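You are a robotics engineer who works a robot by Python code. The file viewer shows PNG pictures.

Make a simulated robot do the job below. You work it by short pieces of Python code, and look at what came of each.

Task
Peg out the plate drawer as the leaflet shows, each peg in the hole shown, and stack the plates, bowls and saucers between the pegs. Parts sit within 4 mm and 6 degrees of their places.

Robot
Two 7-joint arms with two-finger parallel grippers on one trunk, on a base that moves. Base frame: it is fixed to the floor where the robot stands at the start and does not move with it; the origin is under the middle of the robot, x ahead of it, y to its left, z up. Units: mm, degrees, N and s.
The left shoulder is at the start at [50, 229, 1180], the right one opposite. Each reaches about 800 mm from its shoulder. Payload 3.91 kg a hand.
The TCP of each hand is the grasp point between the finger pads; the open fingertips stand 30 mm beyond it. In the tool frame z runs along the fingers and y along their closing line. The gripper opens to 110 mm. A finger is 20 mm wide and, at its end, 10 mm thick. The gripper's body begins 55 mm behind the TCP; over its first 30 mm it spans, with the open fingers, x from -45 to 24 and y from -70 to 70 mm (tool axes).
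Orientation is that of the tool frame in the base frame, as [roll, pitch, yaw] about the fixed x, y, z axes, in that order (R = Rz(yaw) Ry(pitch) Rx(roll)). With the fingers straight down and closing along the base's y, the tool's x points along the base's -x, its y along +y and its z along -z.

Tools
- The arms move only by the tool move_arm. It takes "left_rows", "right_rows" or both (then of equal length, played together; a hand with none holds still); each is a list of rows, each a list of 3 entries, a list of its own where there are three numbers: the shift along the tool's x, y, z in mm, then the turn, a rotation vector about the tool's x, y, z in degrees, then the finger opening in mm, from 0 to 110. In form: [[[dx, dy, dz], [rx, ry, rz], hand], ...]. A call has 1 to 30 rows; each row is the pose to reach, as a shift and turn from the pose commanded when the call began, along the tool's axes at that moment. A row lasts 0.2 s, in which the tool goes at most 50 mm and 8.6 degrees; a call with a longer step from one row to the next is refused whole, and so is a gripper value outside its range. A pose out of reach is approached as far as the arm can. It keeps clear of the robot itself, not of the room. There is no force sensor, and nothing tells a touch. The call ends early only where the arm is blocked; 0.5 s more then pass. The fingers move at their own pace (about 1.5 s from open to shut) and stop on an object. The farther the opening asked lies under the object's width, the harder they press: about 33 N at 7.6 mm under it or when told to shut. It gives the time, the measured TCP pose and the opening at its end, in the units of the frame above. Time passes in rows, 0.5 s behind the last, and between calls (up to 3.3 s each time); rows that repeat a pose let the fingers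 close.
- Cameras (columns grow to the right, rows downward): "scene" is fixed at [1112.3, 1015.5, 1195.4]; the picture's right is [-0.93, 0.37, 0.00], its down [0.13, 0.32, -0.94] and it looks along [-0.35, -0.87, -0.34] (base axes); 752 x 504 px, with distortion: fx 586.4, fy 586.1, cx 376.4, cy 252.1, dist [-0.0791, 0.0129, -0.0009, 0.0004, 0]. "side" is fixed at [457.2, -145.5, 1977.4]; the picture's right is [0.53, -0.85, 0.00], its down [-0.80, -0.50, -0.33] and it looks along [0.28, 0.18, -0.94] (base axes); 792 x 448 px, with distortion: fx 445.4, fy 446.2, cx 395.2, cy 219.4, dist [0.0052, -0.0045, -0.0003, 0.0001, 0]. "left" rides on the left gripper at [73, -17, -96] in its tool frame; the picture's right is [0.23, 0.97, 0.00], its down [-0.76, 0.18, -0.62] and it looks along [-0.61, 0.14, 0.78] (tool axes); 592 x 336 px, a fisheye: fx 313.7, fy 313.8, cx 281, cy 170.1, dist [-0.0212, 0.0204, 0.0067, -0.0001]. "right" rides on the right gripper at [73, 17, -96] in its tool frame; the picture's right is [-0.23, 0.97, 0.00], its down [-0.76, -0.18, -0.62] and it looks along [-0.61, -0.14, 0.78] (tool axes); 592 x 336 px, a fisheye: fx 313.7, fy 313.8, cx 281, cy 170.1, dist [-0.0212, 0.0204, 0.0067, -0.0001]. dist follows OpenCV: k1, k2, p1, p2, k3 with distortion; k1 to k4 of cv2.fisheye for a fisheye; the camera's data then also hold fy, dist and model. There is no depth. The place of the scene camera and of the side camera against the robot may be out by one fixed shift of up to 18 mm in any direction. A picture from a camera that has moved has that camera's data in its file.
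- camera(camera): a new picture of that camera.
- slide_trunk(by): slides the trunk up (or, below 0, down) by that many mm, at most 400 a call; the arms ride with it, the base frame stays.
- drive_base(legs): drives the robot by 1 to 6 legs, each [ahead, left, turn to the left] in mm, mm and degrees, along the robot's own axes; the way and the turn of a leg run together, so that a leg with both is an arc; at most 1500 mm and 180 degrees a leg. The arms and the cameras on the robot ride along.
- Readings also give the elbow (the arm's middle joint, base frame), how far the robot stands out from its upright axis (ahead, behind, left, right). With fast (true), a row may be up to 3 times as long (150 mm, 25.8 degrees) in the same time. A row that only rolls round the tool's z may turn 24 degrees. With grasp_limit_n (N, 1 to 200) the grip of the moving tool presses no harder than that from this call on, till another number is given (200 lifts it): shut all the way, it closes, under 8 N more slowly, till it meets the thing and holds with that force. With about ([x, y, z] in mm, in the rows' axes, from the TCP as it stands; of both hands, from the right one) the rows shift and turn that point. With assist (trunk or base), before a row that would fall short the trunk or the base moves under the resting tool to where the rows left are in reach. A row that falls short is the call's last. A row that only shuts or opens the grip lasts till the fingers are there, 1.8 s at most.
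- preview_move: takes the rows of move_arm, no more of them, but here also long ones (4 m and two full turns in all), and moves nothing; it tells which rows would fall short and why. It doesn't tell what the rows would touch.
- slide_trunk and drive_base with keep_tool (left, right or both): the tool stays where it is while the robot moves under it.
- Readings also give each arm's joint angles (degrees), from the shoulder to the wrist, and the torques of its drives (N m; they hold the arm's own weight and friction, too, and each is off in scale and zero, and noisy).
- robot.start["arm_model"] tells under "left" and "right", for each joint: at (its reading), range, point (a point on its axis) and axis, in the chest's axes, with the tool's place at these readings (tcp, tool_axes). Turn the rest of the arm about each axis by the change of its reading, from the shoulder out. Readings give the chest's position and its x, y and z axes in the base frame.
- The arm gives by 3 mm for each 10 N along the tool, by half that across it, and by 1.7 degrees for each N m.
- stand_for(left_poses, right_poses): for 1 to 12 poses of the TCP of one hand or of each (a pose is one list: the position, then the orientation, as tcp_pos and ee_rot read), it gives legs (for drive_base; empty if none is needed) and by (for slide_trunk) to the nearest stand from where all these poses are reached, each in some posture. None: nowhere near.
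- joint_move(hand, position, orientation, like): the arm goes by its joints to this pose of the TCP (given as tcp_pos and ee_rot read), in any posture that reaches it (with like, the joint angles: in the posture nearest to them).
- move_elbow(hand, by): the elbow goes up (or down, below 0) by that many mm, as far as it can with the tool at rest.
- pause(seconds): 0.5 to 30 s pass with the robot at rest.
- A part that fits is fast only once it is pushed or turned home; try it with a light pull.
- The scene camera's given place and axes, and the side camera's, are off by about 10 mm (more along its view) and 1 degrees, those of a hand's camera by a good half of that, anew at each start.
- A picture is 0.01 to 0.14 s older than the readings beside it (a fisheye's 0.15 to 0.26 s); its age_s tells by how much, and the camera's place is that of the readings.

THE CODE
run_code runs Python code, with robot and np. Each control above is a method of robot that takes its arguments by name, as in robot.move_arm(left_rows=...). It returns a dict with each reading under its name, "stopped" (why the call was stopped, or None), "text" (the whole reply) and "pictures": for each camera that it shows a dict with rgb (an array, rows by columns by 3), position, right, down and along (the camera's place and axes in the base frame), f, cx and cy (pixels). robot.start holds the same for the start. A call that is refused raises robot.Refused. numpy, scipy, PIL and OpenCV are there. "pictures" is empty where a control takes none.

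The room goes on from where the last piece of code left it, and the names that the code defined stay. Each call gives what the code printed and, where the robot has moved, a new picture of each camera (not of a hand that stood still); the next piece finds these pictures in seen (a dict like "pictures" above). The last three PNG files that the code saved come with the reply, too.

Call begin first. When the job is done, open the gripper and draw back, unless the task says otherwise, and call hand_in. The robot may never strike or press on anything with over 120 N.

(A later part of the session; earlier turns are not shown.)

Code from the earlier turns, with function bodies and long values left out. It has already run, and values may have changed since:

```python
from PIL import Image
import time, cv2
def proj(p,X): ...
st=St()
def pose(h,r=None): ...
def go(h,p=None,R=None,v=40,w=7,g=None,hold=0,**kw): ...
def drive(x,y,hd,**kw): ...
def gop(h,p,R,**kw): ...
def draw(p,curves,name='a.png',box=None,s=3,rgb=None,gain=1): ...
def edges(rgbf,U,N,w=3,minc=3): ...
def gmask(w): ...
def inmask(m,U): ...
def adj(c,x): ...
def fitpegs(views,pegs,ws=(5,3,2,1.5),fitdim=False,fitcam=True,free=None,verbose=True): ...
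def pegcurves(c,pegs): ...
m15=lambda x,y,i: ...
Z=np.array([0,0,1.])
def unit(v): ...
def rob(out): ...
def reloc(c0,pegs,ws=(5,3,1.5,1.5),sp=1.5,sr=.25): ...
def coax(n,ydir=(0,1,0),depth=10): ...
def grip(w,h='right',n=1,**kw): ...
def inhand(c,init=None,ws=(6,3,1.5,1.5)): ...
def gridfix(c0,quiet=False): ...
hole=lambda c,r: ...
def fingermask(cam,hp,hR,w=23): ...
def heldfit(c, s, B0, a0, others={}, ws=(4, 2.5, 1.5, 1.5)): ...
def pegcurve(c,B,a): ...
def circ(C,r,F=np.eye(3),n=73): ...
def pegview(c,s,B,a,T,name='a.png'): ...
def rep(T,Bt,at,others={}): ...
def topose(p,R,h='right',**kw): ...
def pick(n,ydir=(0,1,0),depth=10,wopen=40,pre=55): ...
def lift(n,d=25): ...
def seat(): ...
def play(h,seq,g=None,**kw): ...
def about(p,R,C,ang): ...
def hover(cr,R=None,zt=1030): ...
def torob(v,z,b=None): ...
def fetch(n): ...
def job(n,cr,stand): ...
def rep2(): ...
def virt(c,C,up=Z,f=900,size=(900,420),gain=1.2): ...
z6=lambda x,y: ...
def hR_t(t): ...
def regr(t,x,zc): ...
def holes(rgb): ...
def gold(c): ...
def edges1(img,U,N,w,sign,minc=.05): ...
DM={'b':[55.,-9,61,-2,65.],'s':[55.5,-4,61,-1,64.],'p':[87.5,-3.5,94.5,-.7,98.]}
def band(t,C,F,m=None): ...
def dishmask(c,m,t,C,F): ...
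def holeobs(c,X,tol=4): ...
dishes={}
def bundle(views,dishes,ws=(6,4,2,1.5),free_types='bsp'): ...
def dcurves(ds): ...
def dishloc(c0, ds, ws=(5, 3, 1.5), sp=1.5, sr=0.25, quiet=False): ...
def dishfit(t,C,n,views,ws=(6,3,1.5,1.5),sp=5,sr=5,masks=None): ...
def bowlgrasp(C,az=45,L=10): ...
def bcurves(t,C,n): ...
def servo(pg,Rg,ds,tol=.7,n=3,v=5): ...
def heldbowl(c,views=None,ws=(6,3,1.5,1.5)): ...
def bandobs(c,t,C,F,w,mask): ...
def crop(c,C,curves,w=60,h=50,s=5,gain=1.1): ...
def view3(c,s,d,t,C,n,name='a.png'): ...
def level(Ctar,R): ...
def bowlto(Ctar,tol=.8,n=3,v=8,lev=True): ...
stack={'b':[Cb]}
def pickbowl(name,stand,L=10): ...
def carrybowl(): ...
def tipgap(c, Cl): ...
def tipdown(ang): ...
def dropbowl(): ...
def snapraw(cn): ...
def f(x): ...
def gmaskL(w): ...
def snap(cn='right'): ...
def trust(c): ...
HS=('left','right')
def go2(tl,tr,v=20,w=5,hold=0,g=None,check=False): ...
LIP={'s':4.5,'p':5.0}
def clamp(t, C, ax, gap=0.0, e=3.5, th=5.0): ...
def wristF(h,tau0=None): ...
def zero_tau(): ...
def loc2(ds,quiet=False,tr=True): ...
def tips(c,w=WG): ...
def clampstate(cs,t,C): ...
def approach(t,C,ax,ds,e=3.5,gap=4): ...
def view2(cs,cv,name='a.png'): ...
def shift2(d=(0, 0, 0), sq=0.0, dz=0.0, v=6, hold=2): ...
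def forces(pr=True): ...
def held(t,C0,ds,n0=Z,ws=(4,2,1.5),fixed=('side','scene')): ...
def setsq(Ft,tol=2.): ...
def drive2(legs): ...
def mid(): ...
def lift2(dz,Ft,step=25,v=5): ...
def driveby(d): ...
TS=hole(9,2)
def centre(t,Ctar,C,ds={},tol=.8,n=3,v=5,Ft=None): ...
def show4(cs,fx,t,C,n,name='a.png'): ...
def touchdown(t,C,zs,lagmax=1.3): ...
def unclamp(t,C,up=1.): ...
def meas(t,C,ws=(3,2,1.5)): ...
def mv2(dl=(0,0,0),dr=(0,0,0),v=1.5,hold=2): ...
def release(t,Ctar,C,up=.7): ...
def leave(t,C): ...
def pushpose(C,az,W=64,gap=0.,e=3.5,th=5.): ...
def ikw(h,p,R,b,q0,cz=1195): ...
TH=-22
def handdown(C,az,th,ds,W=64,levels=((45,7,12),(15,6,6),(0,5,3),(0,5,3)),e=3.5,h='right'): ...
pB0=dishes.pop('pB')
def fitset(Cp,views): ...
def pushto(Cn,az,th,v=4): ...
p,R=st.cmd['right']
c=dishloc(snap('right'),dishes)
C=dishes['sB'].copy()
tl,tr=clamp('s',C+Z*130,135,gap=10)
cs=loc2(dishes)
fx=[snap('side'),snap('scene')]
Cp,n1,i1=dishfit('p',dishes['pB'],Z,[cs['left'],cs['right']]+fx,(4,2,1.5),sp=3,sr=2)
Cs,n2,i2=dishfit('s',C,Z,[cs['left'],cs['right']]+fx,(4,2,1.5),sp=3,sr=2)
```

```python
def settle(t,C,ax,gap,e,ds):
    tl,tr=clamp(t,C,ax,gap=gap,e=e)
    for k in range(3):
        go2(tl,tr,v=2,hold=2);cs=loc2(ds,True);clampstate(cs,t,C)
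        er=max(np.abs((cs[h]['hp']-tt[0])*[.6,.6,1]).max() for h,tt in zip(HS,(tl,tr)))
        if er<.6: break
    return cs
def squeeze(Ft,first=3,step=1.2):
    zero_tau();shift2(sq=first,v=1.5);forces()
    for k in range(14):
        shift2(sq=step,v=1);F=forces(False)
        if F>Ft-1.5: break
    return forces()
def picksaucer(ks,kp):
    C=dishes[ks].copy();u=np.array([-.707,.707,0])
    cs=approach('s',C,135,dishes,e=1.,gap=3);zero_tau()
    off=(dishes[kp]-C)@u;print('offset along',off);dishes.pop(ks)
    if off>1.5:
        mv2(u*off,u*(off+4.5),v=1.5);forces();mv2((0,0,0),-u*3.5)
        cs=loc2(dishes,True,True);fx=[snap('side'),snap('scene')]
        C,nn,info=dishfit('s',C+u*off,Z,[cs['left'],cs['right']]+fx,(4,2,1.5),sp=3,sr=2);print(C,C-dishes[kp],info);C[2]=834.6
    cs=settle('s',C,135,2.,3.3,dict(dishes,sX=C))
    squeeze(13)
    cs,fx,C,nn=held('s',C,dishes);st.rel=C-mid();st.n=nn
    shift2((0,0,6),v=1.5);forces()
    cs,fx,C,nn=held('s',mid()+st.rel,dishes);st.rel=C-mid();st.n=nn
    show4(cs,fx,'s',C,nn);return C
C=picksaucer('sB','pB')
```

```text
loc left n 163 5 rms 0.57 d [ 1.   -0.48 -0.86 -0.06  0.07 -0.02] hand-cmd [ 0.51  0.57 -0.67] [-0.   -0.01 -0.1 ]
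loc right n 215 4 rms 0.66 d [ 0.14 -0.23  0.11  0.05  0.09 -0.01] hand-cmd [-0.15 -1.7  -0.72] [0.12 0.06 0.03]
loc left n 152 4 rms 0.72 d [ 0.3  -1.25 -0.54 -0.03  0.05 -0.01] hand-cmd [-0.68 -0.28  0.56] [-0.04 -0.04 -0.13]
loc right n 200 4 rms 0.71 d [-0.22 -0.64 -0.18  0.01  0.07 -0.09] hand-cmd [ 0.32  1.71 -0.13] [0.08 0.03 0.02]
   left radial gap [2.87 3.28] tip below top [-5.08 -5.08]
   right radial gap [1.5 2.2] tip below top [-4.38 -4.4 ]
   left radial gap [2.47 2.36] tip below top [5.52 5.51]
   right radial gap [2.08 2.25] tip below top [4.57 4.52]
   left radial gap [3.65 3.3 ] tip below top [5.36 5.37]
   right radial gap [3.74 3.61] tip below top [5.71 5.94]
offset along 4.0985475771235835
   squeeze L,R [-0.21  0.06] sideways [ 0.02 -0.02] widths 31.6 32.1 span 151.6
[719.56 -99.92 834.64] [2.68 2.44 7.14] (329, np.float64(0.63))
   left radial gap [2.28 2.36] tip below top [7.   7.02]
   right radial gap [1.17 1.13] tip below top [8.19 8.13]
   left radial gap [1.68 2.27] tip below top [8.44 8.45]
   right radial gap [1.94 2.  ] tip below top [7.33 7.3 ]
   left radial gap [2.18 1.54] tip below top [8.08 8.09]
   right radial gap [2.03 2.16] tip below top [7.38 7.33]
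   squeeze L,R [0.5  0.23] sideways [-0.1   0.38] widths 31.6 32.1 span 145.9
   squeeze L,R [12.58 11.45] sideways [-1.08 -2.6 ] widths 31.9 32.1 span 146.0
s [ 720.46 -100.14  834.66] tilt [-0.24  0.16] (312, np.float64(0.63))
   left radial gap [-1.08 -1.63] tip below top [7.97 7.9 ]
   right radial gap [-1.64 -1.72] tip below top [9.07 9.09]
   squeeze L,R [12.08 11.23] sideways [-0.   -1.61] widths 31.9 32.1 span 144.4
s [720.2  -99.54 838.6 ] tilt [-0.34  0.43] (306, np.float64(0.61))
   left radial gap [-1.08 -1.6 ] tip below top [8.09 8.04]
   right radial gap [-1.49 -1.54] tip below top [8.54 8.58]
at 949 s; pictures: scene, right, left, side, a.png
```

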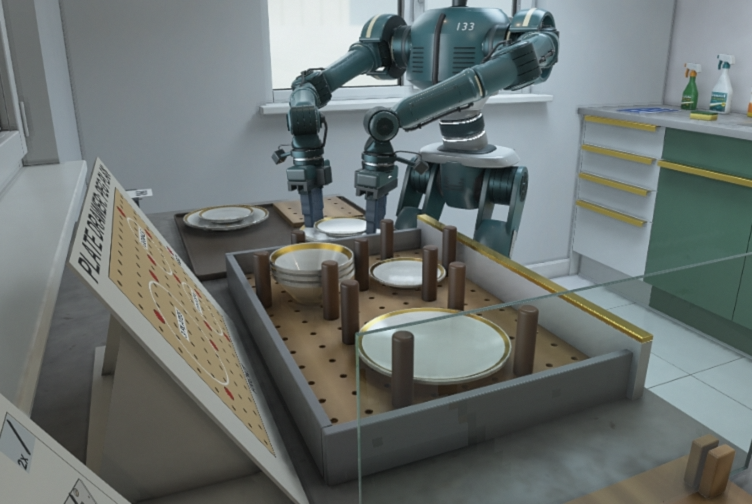

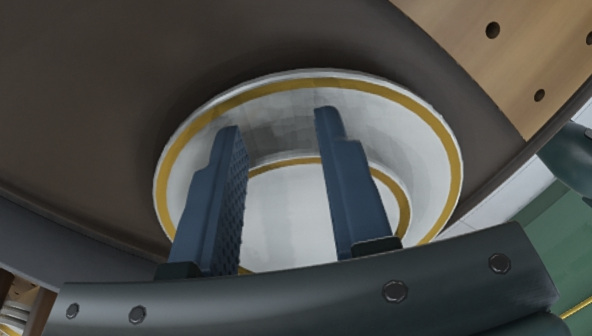

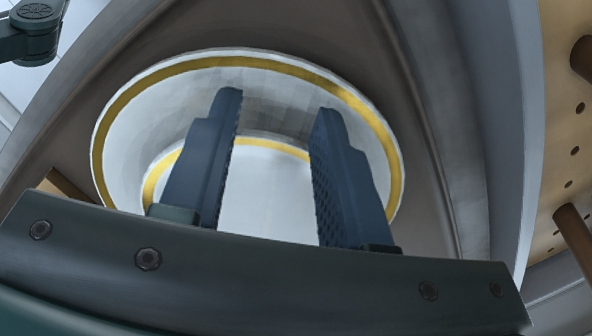

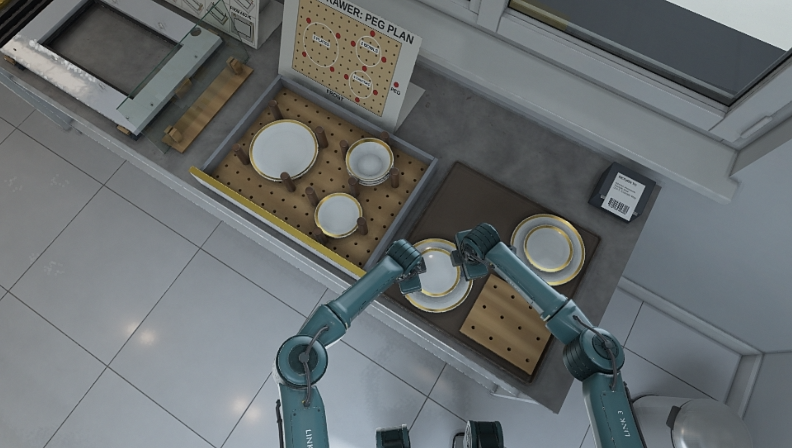

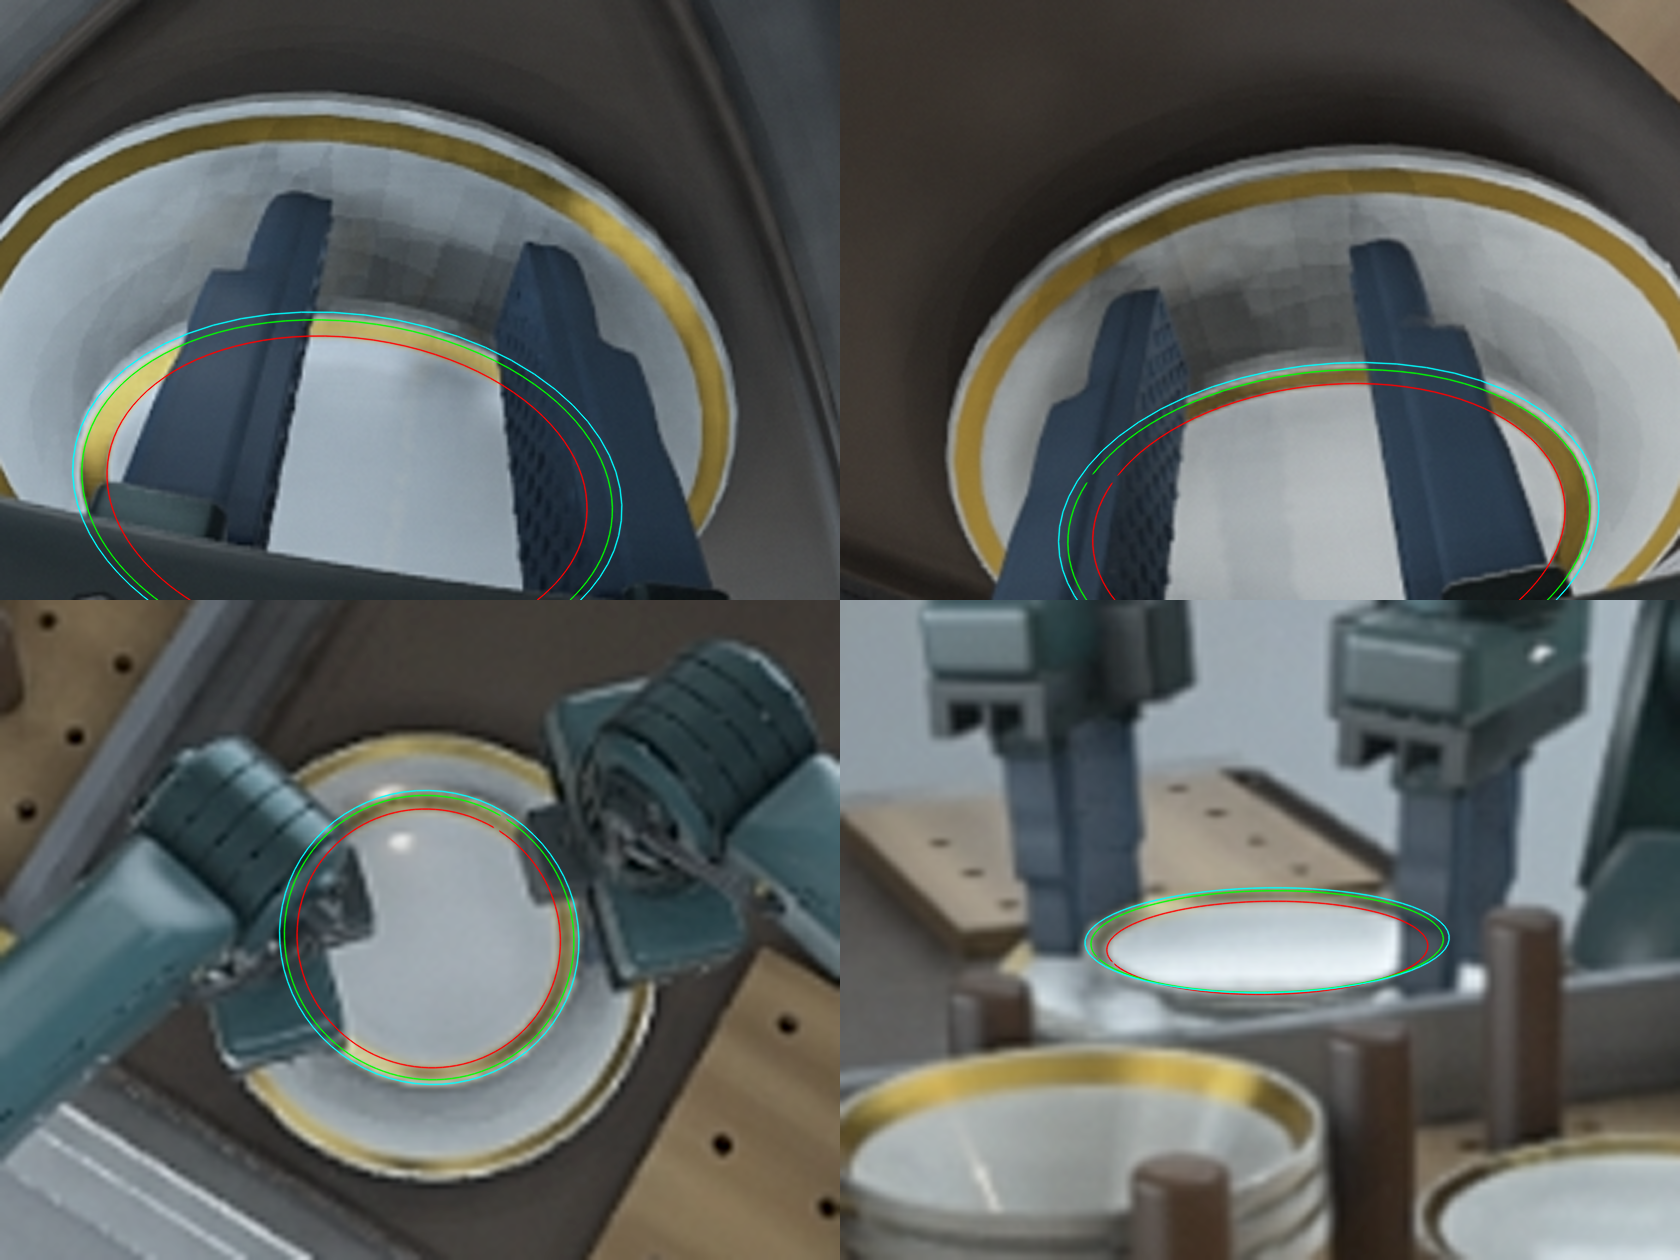

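```python
def carry(t,T,Ft,ztop):
    C=mid()+st.rel;lift2(ztop-C[2],Ft)
    cs,fx,C,nn=held(t,mid()+st.rel,dishes,st.n);st.rel=C-mid();st.n=nn
    assert C[2]>ztop-5
    driveby(T-C);forces()
    cs,fx,C,nn=held(t,mid()+st.rel,{},st.n);st.rel=C-mid();st.n=nn;print('off',C-T)
    return cs,fx,C,nn
cs,fx,C,nn=carry('s',TS,13,946)
for z in (922,900,878,860):
    cs,fx,C,nn=centre('s',np.r_[TS[:2],z],C,Ft=12,tol=1.,v=4)
show4(cs,fx,'s',C,nn)
```

```text
squeeze L,R [12.35 11.35] sideways [ 0.09 -1.59] widths 31.7 32.1 span 145.8
   squeeze L,R [13.2  12.67] sideways [ 0.24 -2.78] widths 31.7 32.1 span 145.8
   squeeze L,R [13.37 12.95] sideways [-0.34 -2.39] widths 32.0 32.1 span 144.9
   squeeze L,R [13.46 13.02] sideways [ 0.03 -2.86] widths 31.8 32.1 span 145.3
   squeeze L,R [14.3  13.93] sideways [ 0.07 -2.55] widths 31.8 32.1 span 145.2
s [721.87 -99.77 942.73] tilt [-0.86  1.96] (301, np.float64(0.72))
   left radial gap [-0.2  -1.01] tip below top [8.7  8.61]
   right radial gap [-2.27 -2.45] tip below top [8.12 8.21]
base [ 251.8 -122.9   35.1] turned -0.2
   squeeze L,R [13.86 13.76] sideways [-0.47 -3.03] widths 31.8 32.1 span 145.6
s [720.6  202.72 945.77] tilt [-0.56  1.44] (360, np.float64(0.67))
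   left radial gap [-0.13 -1.29] tip below top [8.17 8.05]
   right radial gap [-1.76 -1.86] tip below top [7.75 7.83]
off [  1.24   1.97 125.86]
  err [-0.72  0.45  0.43] tilt [-0.43  0.93] F 12.2 (362, np.float64(0.64)) holes [19, 16]
   left radial gap [-0.97 -1.67] tip below top [8.26 8.18]
   right radial gap [-1.34 -1.32] tip below top [7.7  7.81]
  err [ 0.54 -0.1  -0.57] tilt [-0.43  0.86] F 12.6 (358, np.float64(0.66)) holes [15, 13]
   left radial gap [-1.23 -1.92] tip below top [8.53 8.46]
   right radial gap [-1.31 -1.25] tip below top [7.63 7.76]
  err [-0.11 -0.69  0.32] tilt [-0.19  0.89] F 11.4 (348, np.float64(0.81)) holes [13, 9]
   left radial gap [-0.79 -1.68] tip below top [8.17 8.08]
   right radial gap [-1.39 -1.52] tip below top [7.98 8.03]
  err [-0.11 -0.31  0.38] tilt [-0.55  0.97] F 11.7 (288, np.float64(0.93)) holes [8, 9]
   left radial gap [-0.79 -1.56] tip below top [8.28 8.2 ]
   right radial gap [-1.65 -1.73] tip below top [8.07 8.1 ]
at 965 s; pictures: scene, right, left, side, a.png
```

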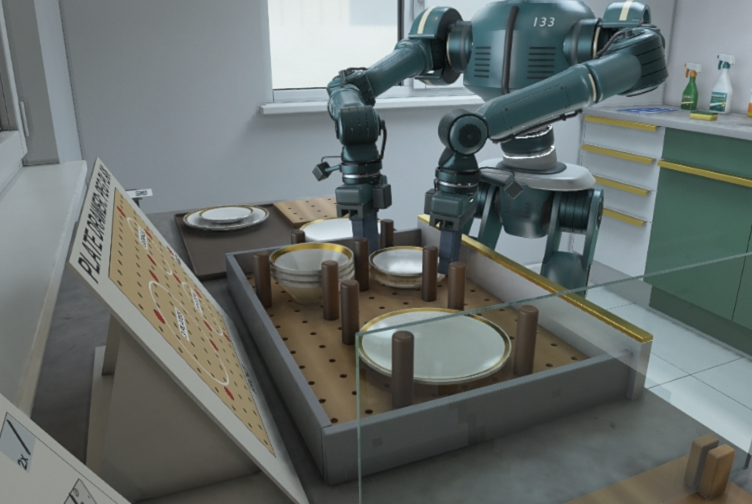

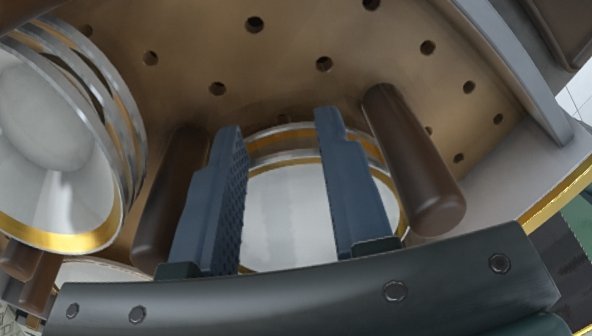

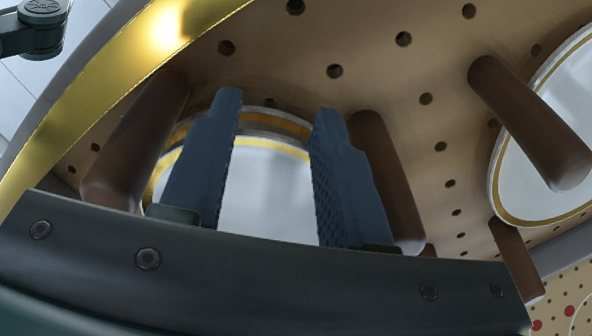

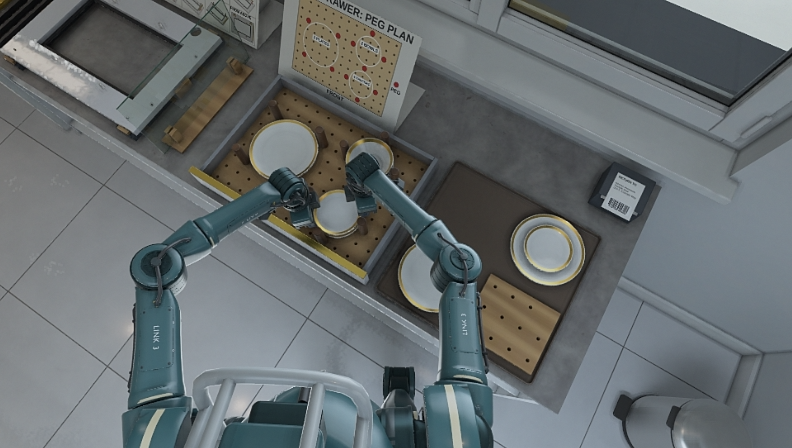

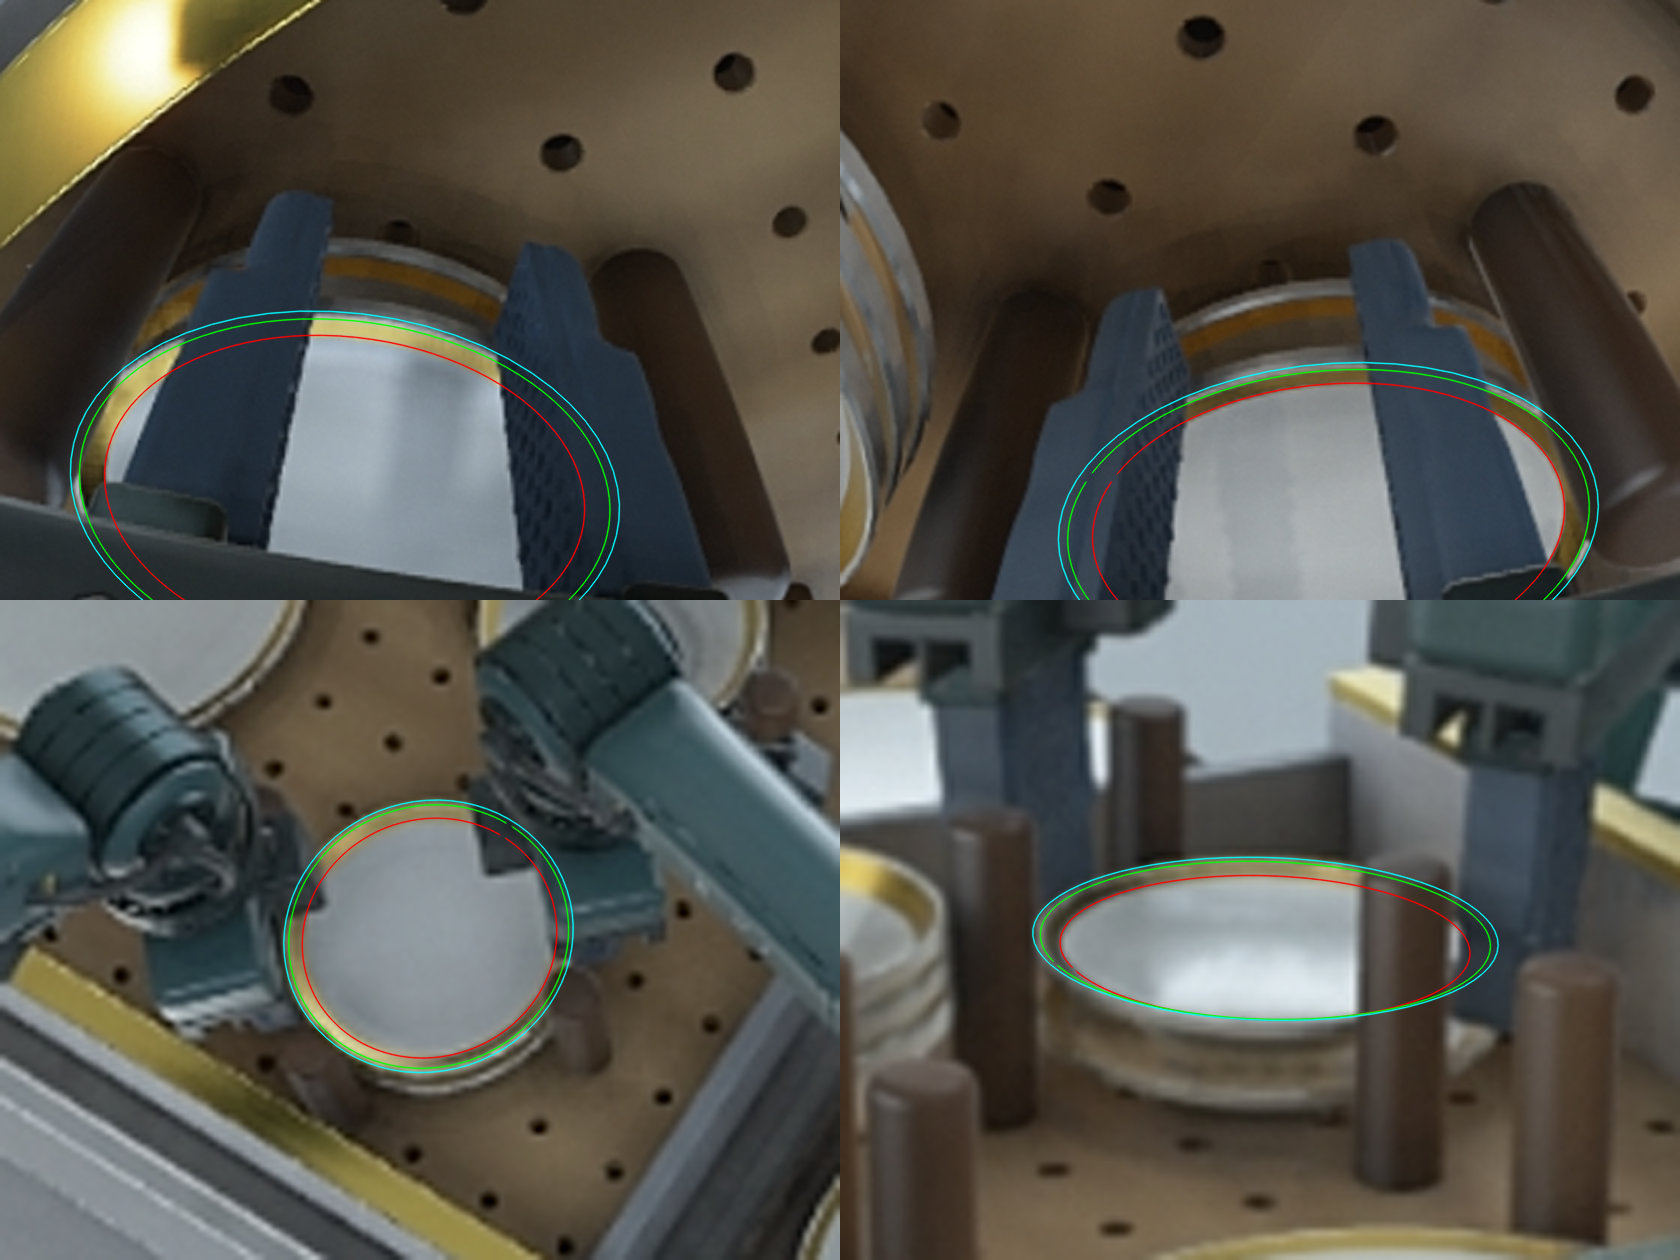

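```python
def release(t,Ctar,C,zrest):
    for k in range(12):
        F=forces(False)
        cs,fx,C,nn=meas(t,C);e=C-np.r_[Ctar[:2],zrest];print('   F',round(F,1),'err',e,np.degrees(nn[:2]))
        if F<1.: break
        d=np.clip(-e*.7,-1,1)*[1,1,0]*(F>3.)
        if e[2]>.5: d[2]=-.6
        shift2(d,sq=-min(2.,max(1.,F/3.5)),v=1,hold=2)
    shift2(sq=-3,v=1.5);forces()
    cs=loc2({},True,True);cs,fx,C,nn=meas(t,C);clampstate(cs,t,C);print('released',C-Ctar,C,np.degrees(nn[:2]))
    return cs,fx,C,nn
cs,fx,C,nn=touchdown('s',C,[854,852,850.5,849,847.5,846])
show4(cs,fx,'s',C,nn)
```

```text
cmd 854 C [719.59 200.8  853.82] tilt [-0.19  0.9 ] F 11.8 tips [np.float64(845.8), np.float64(845.5)] t1 16.79 21.7
  cmd 852 C [719.55 201.08 851.71] tilt [-0.09  0.7 ] F 11.7 tips [np.float64(843.9), np.float64(843.2)] t1 16.42 21.94
  cmd 850.5 C [719.52 200.4  850.86] tilt [-0.35  0.73] F 11.7 tips [np.float64(843.1), np.float64(842.2)] t1 15.84 21.1
  cmd 849 C [719.93 200.33 850.74] tilt [-0.91  0.56] F 11.7 tips [np.float64(843.0), np.float64(841.9)] t1 14.65 20.09
at 969 s; pictures: scene, right, left, side, a.png
```

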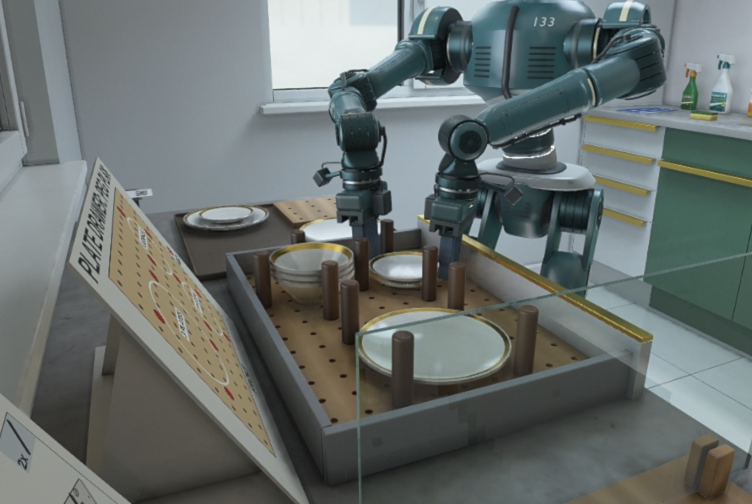

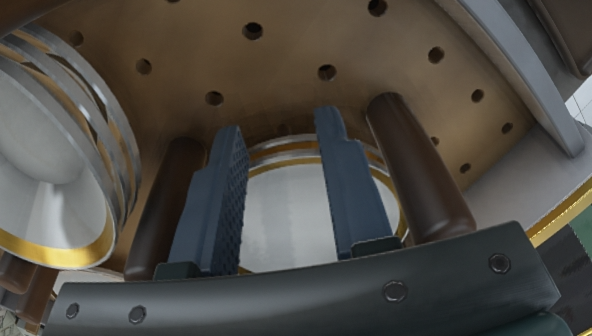

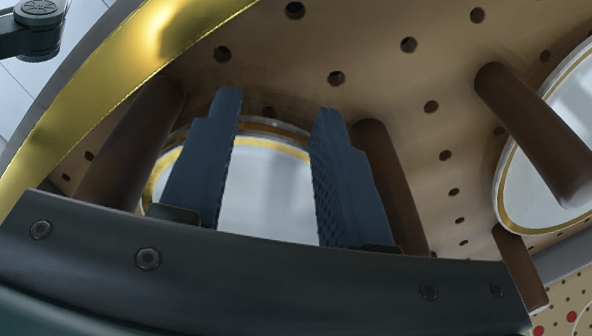

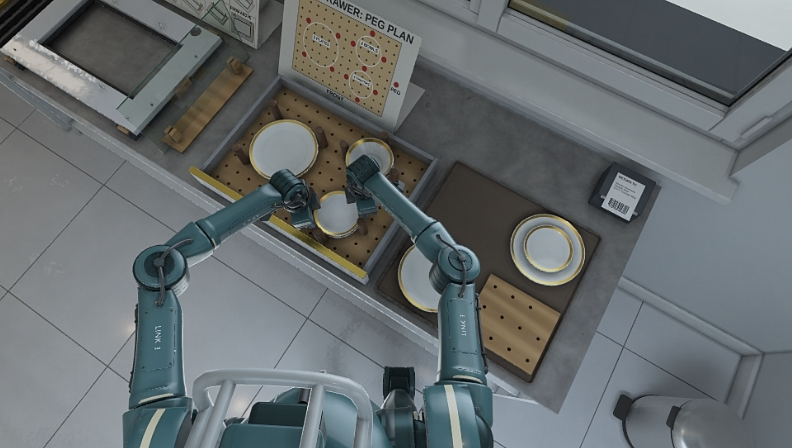

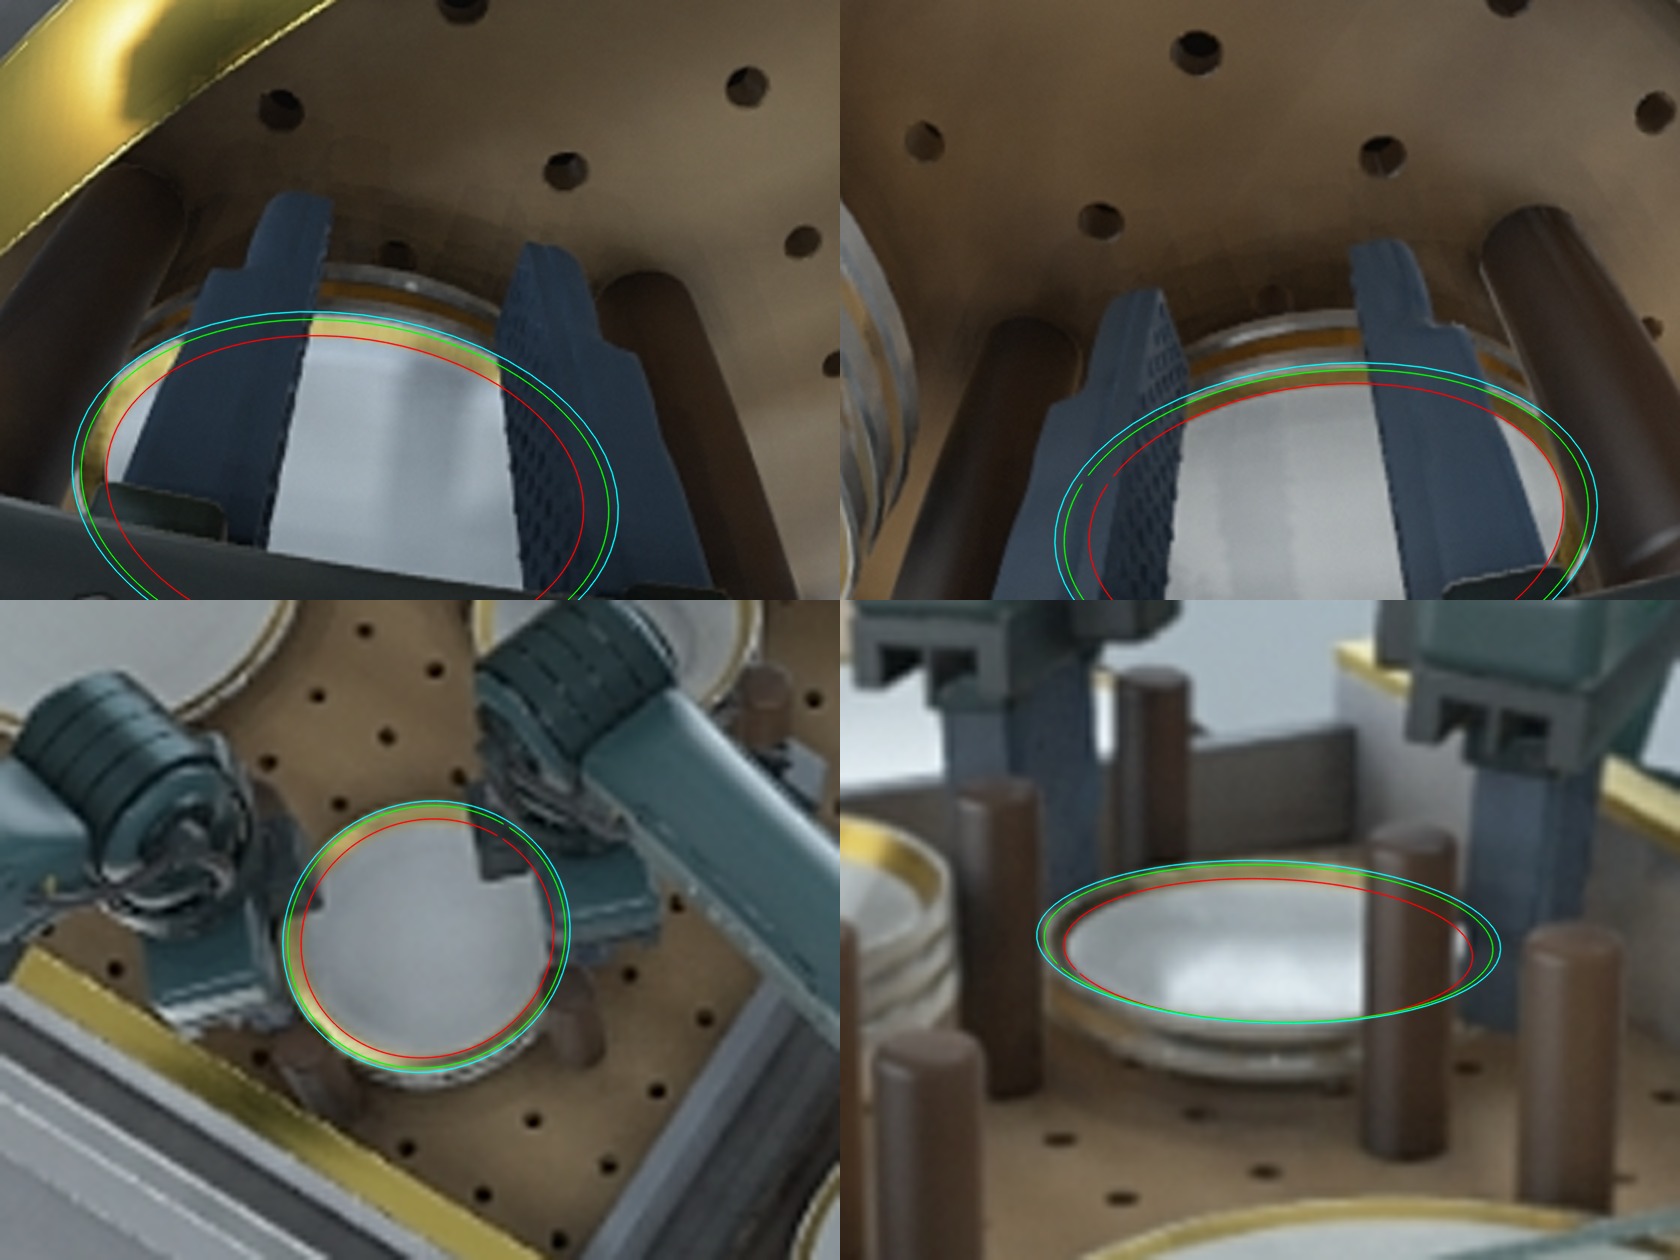

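```python
cs,fx,C,nn=release('s',TS+[-.3,-.4,0],C,850.5)
cs,fx,C,nn=leave('s',C);print(C-TS,np.degrees(nn[:2]));stack['s'].append(C);show4(cs,fx,'s',C,nn)
```

```text
F 11.7 err [0.83 0.02 0.19] [-0.85  0.6 ]
   F 9.0 err [0.61 0.11 0.3 ] [-0.69  0.55]
   F 6.7 err [0.26 0.3  0.31] [-0.61  0.49]
   F 3.9 err [-0.62 -0.48  0.42] [-0.47  0.37]
   F 2.0 err [-0.74 -0.35  0.25] [-0.46  0.47]
   F 0.6 err [-0.96 -0.08  0.21] [-0.35  0.46]
   squeeze L,R [ 0.04 -0.03] sideways [0.22 0.52] widths 31.9 32.0 span 153.1
   left radial gap [2.58 1.56] tip below top [8.31 8.28]
   right radial gap [2.25 2.11] tip below top [8.79 8.74]
released [-1.18  0.02 30.85] [717.88 200.38 850.75] [-0.18  0.38]
[-1.68 -0.35 30.82] [-0.03  0.29]
at 980 s; pictures: scene, right, left, side, a.png
```

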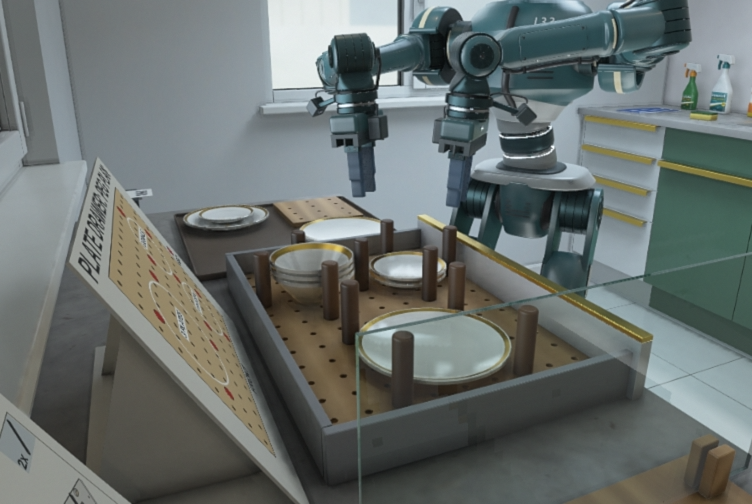

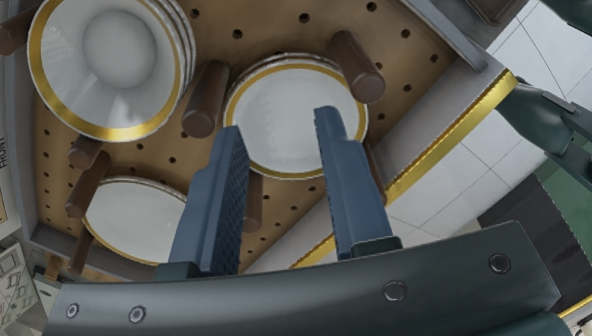

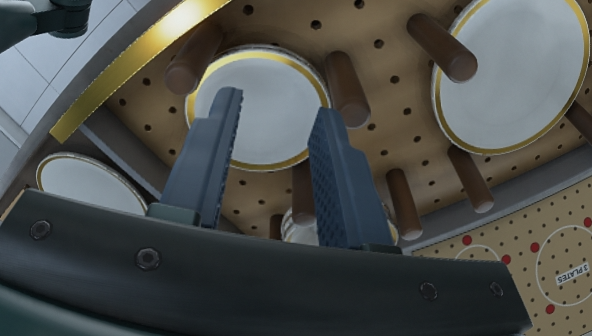

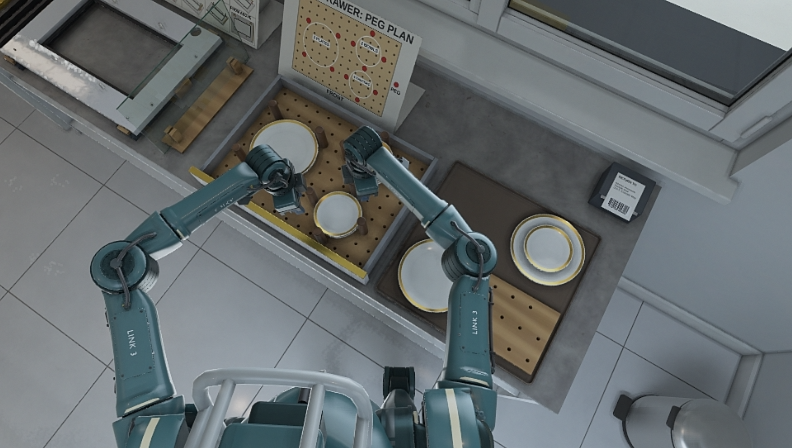

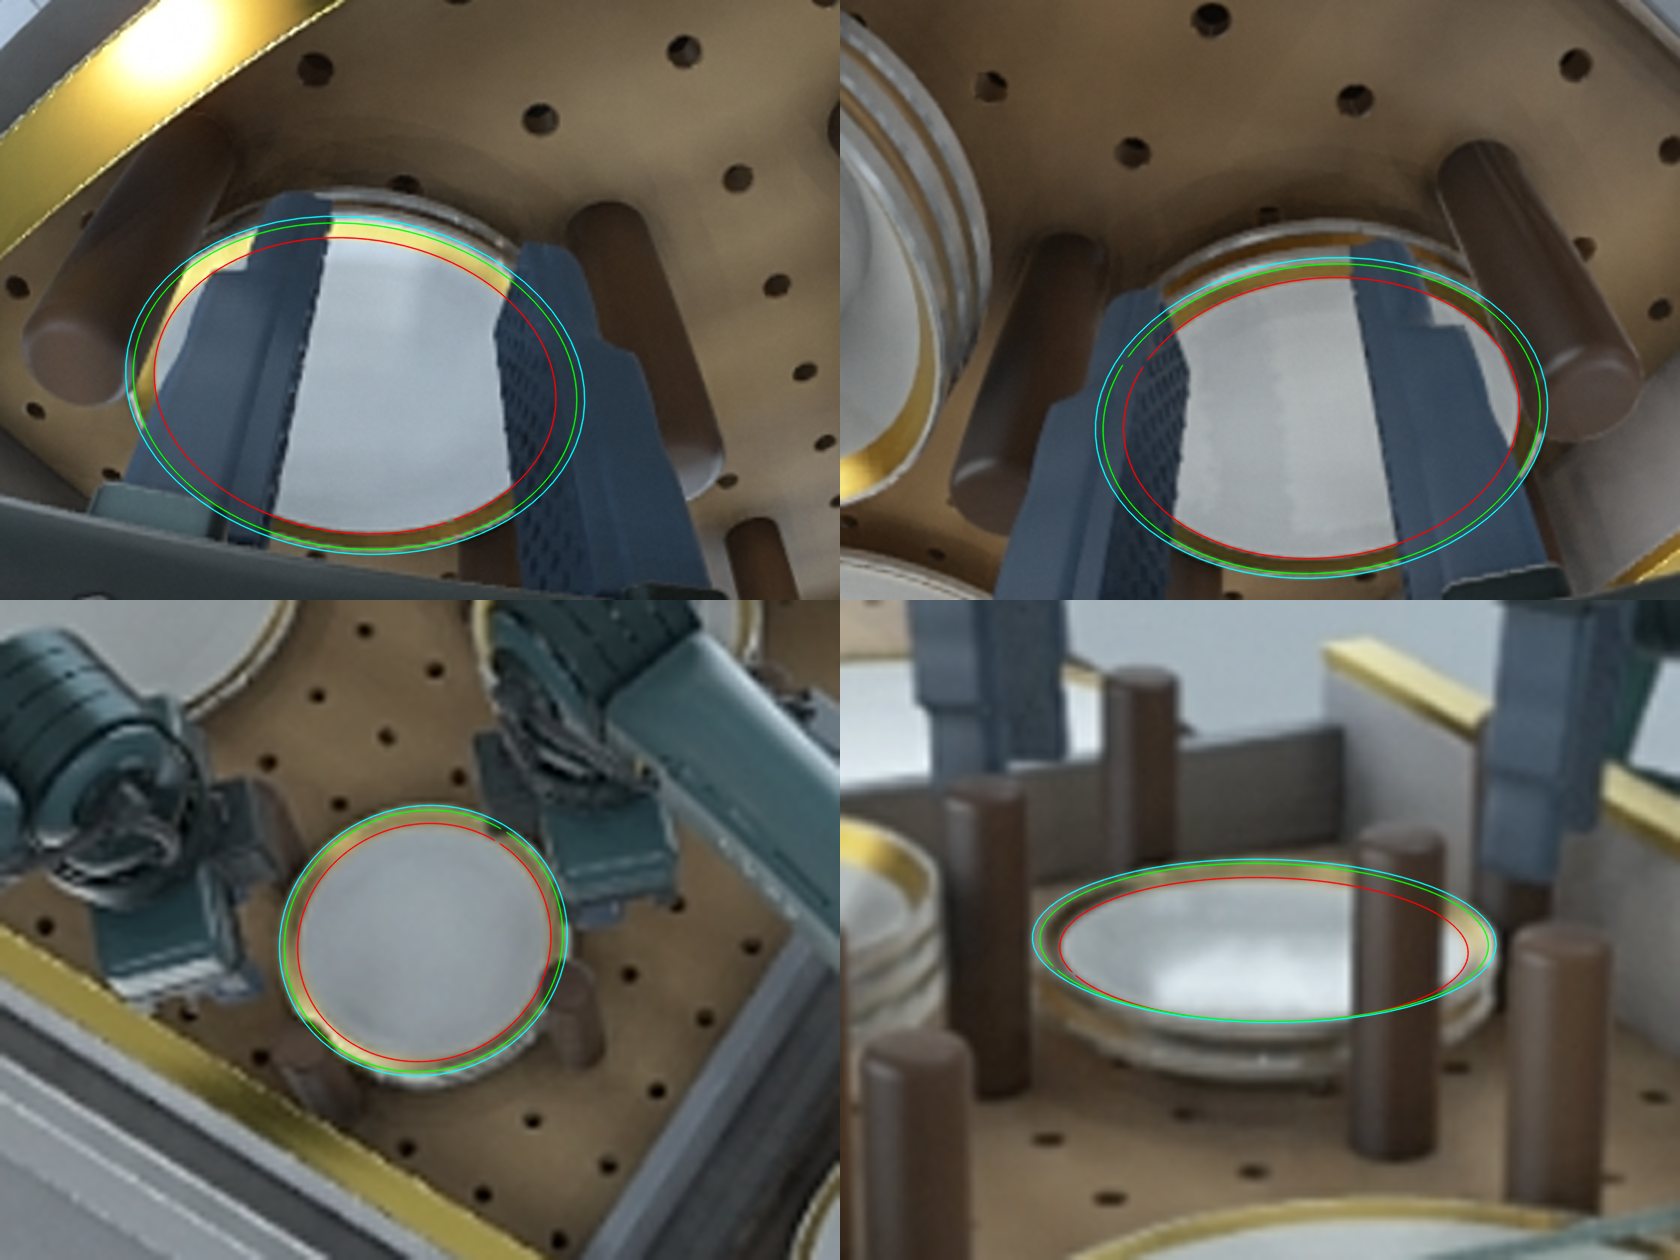

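```python
def undermask(c,t,Cup,hand=True):
    m=np.zeros(c['rgb'].shape[:2],np.uint8) if 'g' not in c else (gmask(c['g']) if c.get('hand','right')=='right' else gmaskL(c['g'])).copy()
    P=np.vstack([proj(c,circ(Cup-Z*dz,DM[t][4],np.eye(3))) for dz in (0,LIP.get(t,5))])
    cv2.fillConvexPoly(m,cv2.convexHull(np.round(P).astype(np.int32)),int(max(m.max(),1)));return m
vs=[cs['left'],cs['right']]
CA_,nA,info=dishfit('s',stack['s'][0],Z,vs,(3,2,1.5),sp=3,sr=.1,masks=[undermask(c,'s',C) for c in vs]);print(CA_-TS,np.degrees(nA[:2]),info)
cv=bcurves('s',stack['s'][0],Z)
Image.fromarray(np.vstack([draw(cs[h],cv,None,(150,60,450,160),6) for h in HS])).save('a.png')
```

```text
[ 0.5  -0.64 19.17] [ 0.   -0.01] (21, np.float64(0.77))
at 980 s; pictures: a.png
```

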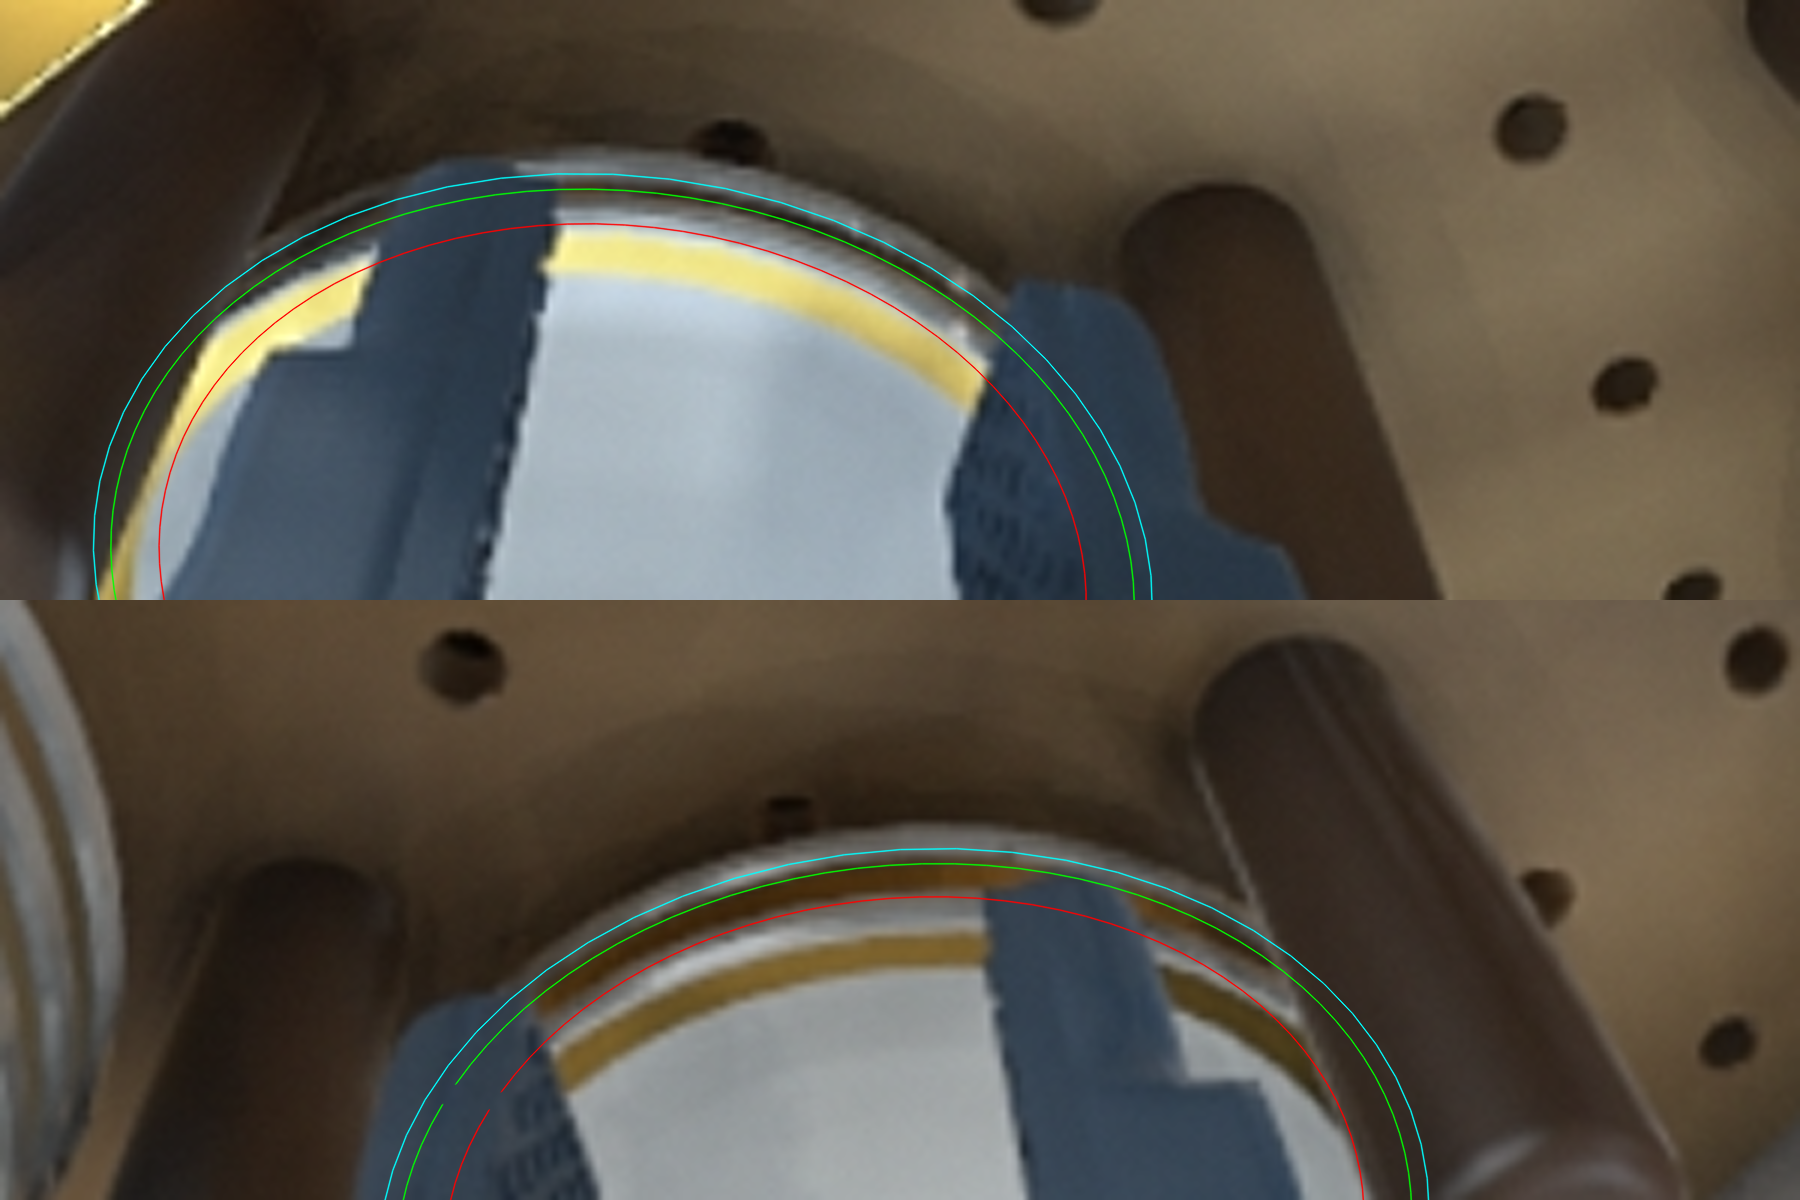

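```python
def pickplate(kp):
    C=dishes[kp].copy()
    drive(C[0]-547,C[1],0)
    go2(*clamp('p',C+Z*135,90,gap=10),v=20,hold=1,check=True)
    go2(*clamp('p',C+Z*70,90,gap=8),v=20,hold=2,check=True)
    cs=loc2(dishes);fx=[snap('side'),snap('scene')]
    C1,nn,info=dishfit('p',C,Z,[cs['left'],cs['right']]+fx,(4,2,1.5),sp=3,sr=3);print(C1-C,np.degrees(nn[:2]),info)
    assert np.linalg.norm(C1-C)<2 and C[1]>-106
    C=np.r_[C1[:2],827.5];dishes[kp]=C.copy()
    cs=approach('p',C,90,dishes,e=2,gap=3.5)
    cs=settle('p',C,90,2.5,3.7,dishes);dishes.pop(kp)
    squeeze(19)
    cs,fx,C,nn=held('p',C,dishes);st.rel=C-mid();st.n=nn
    shift2((0,0,7),v=1.5);forces()
    cs,fx,C,nn=held('p',mid()+st.rel,dishes);st.rel=C-mid();st.n=nn
    show4(cs,fx,'p',C,nn);return C
C=pickplate('pB')
```

```text
base [ 167.2 -104.7   -0.5] [168.6, -104.0, 1194.9] [642.0, 295.0, 381.0, 354.0]
loc left n 76 4 rms 0.38 d [ 0.39 -0.03  0.18 -0.06 -0.01  0.02] hand-cmd [-0.19 -1.83 -0.56] [-0.13 -0.    0.01]
loc right n 272 2 rms 0.66 d [ 0.79 -0.6   0.39 -0.07  0.14 -0.11] hand-cmd [ 1.98 -0.69 -0.72] [-0.08  0.06 -0.15]
[ 0.02 -0.05  0.02] [-0.01  0.03] (499, np.float64(0.6))
loc left n 48 2 rms 0.59 d [ 0.1  -1.48 -0.52 -0.05 -0.03  0.03] hand-cmd [-0.08  0.59 -0.5 ] [-0.1   0.02 -0.07]
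loc right n 120 3 rms 0.66 d [ 0.52  0.16 -0.71  0.06  0.12 -0.03] hand-cmd [-0.15 -0.32  0.27] [ 0.01  0.03 -0.13]
loc left n 42 2 rms 0.64 d [ 0.58 -0.33 -0.62  0.02 -0.01 -0.02] hand-cmd [ 0.7  -0.44 -0.49] [ 0.42 -0.24  0.01]
loc right n 92 3 rms 0.63 d [-0.35 -0.92 -0.06  0.03  0.04 -0.04] hand-cmd [-0.49  0.23  0.49] [ 0.06  0.05 -0.11]
   left radial gap [3.2  2.93] tip below top [-2.49 -2.36]
   right radial gap [3.07 2.98] tip below top [-3.53 -3.5 ]
   left radial gap [2.47 2.66] tip below top [7.1  7.11]
   right radial gap [3.48 3.24] tip below top [7.02 7.01]
   left radial gap [1.41 1.39] tip below top [8.   7.99]
   right radial gap [2.12 2.34] tip below top [8.13 8.1 ]
   left radial gap [2.84 2.77] tip below top [9.22 9.26]
   right radial gap [1.67 1.59] tip below top [9.1  9.07]
   squeeze L,R [0.18 0.07] sideways [ 0.05 -0.07] widths 31.9 32.0 span 214.5
   squeeze L,R [16.99 18.75] sideways [-1.82 -4.62] widths 31.8 32.0 span 211.3
p [ 716.99 -101.97  827.54] tilt [-0.03  0.  ] (321, np.float64(0.72))
   left radial gap [-2.33 -2.16] tip below top [8.91 8.61]
   right radial gap [-2.46 -2.2 ] tip below top [10.17 10.11]
   squeeze L,R [17.88 18.67] sideways [-0.46 -4.1 ] widths 32.1 32.0 span 211.8
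p [ 717.39 -101.89  831.04] tilt [0.23 0.11] (318, np.float64(0.68))
   left radial gap [-2.13 -2.11] tip below top [8.89 8.65]
   right radial gap [-2.27 -2.01] tip below top [9.76 9.79]
at 1002 s; pictures: scene, right, left, side, a.png
```

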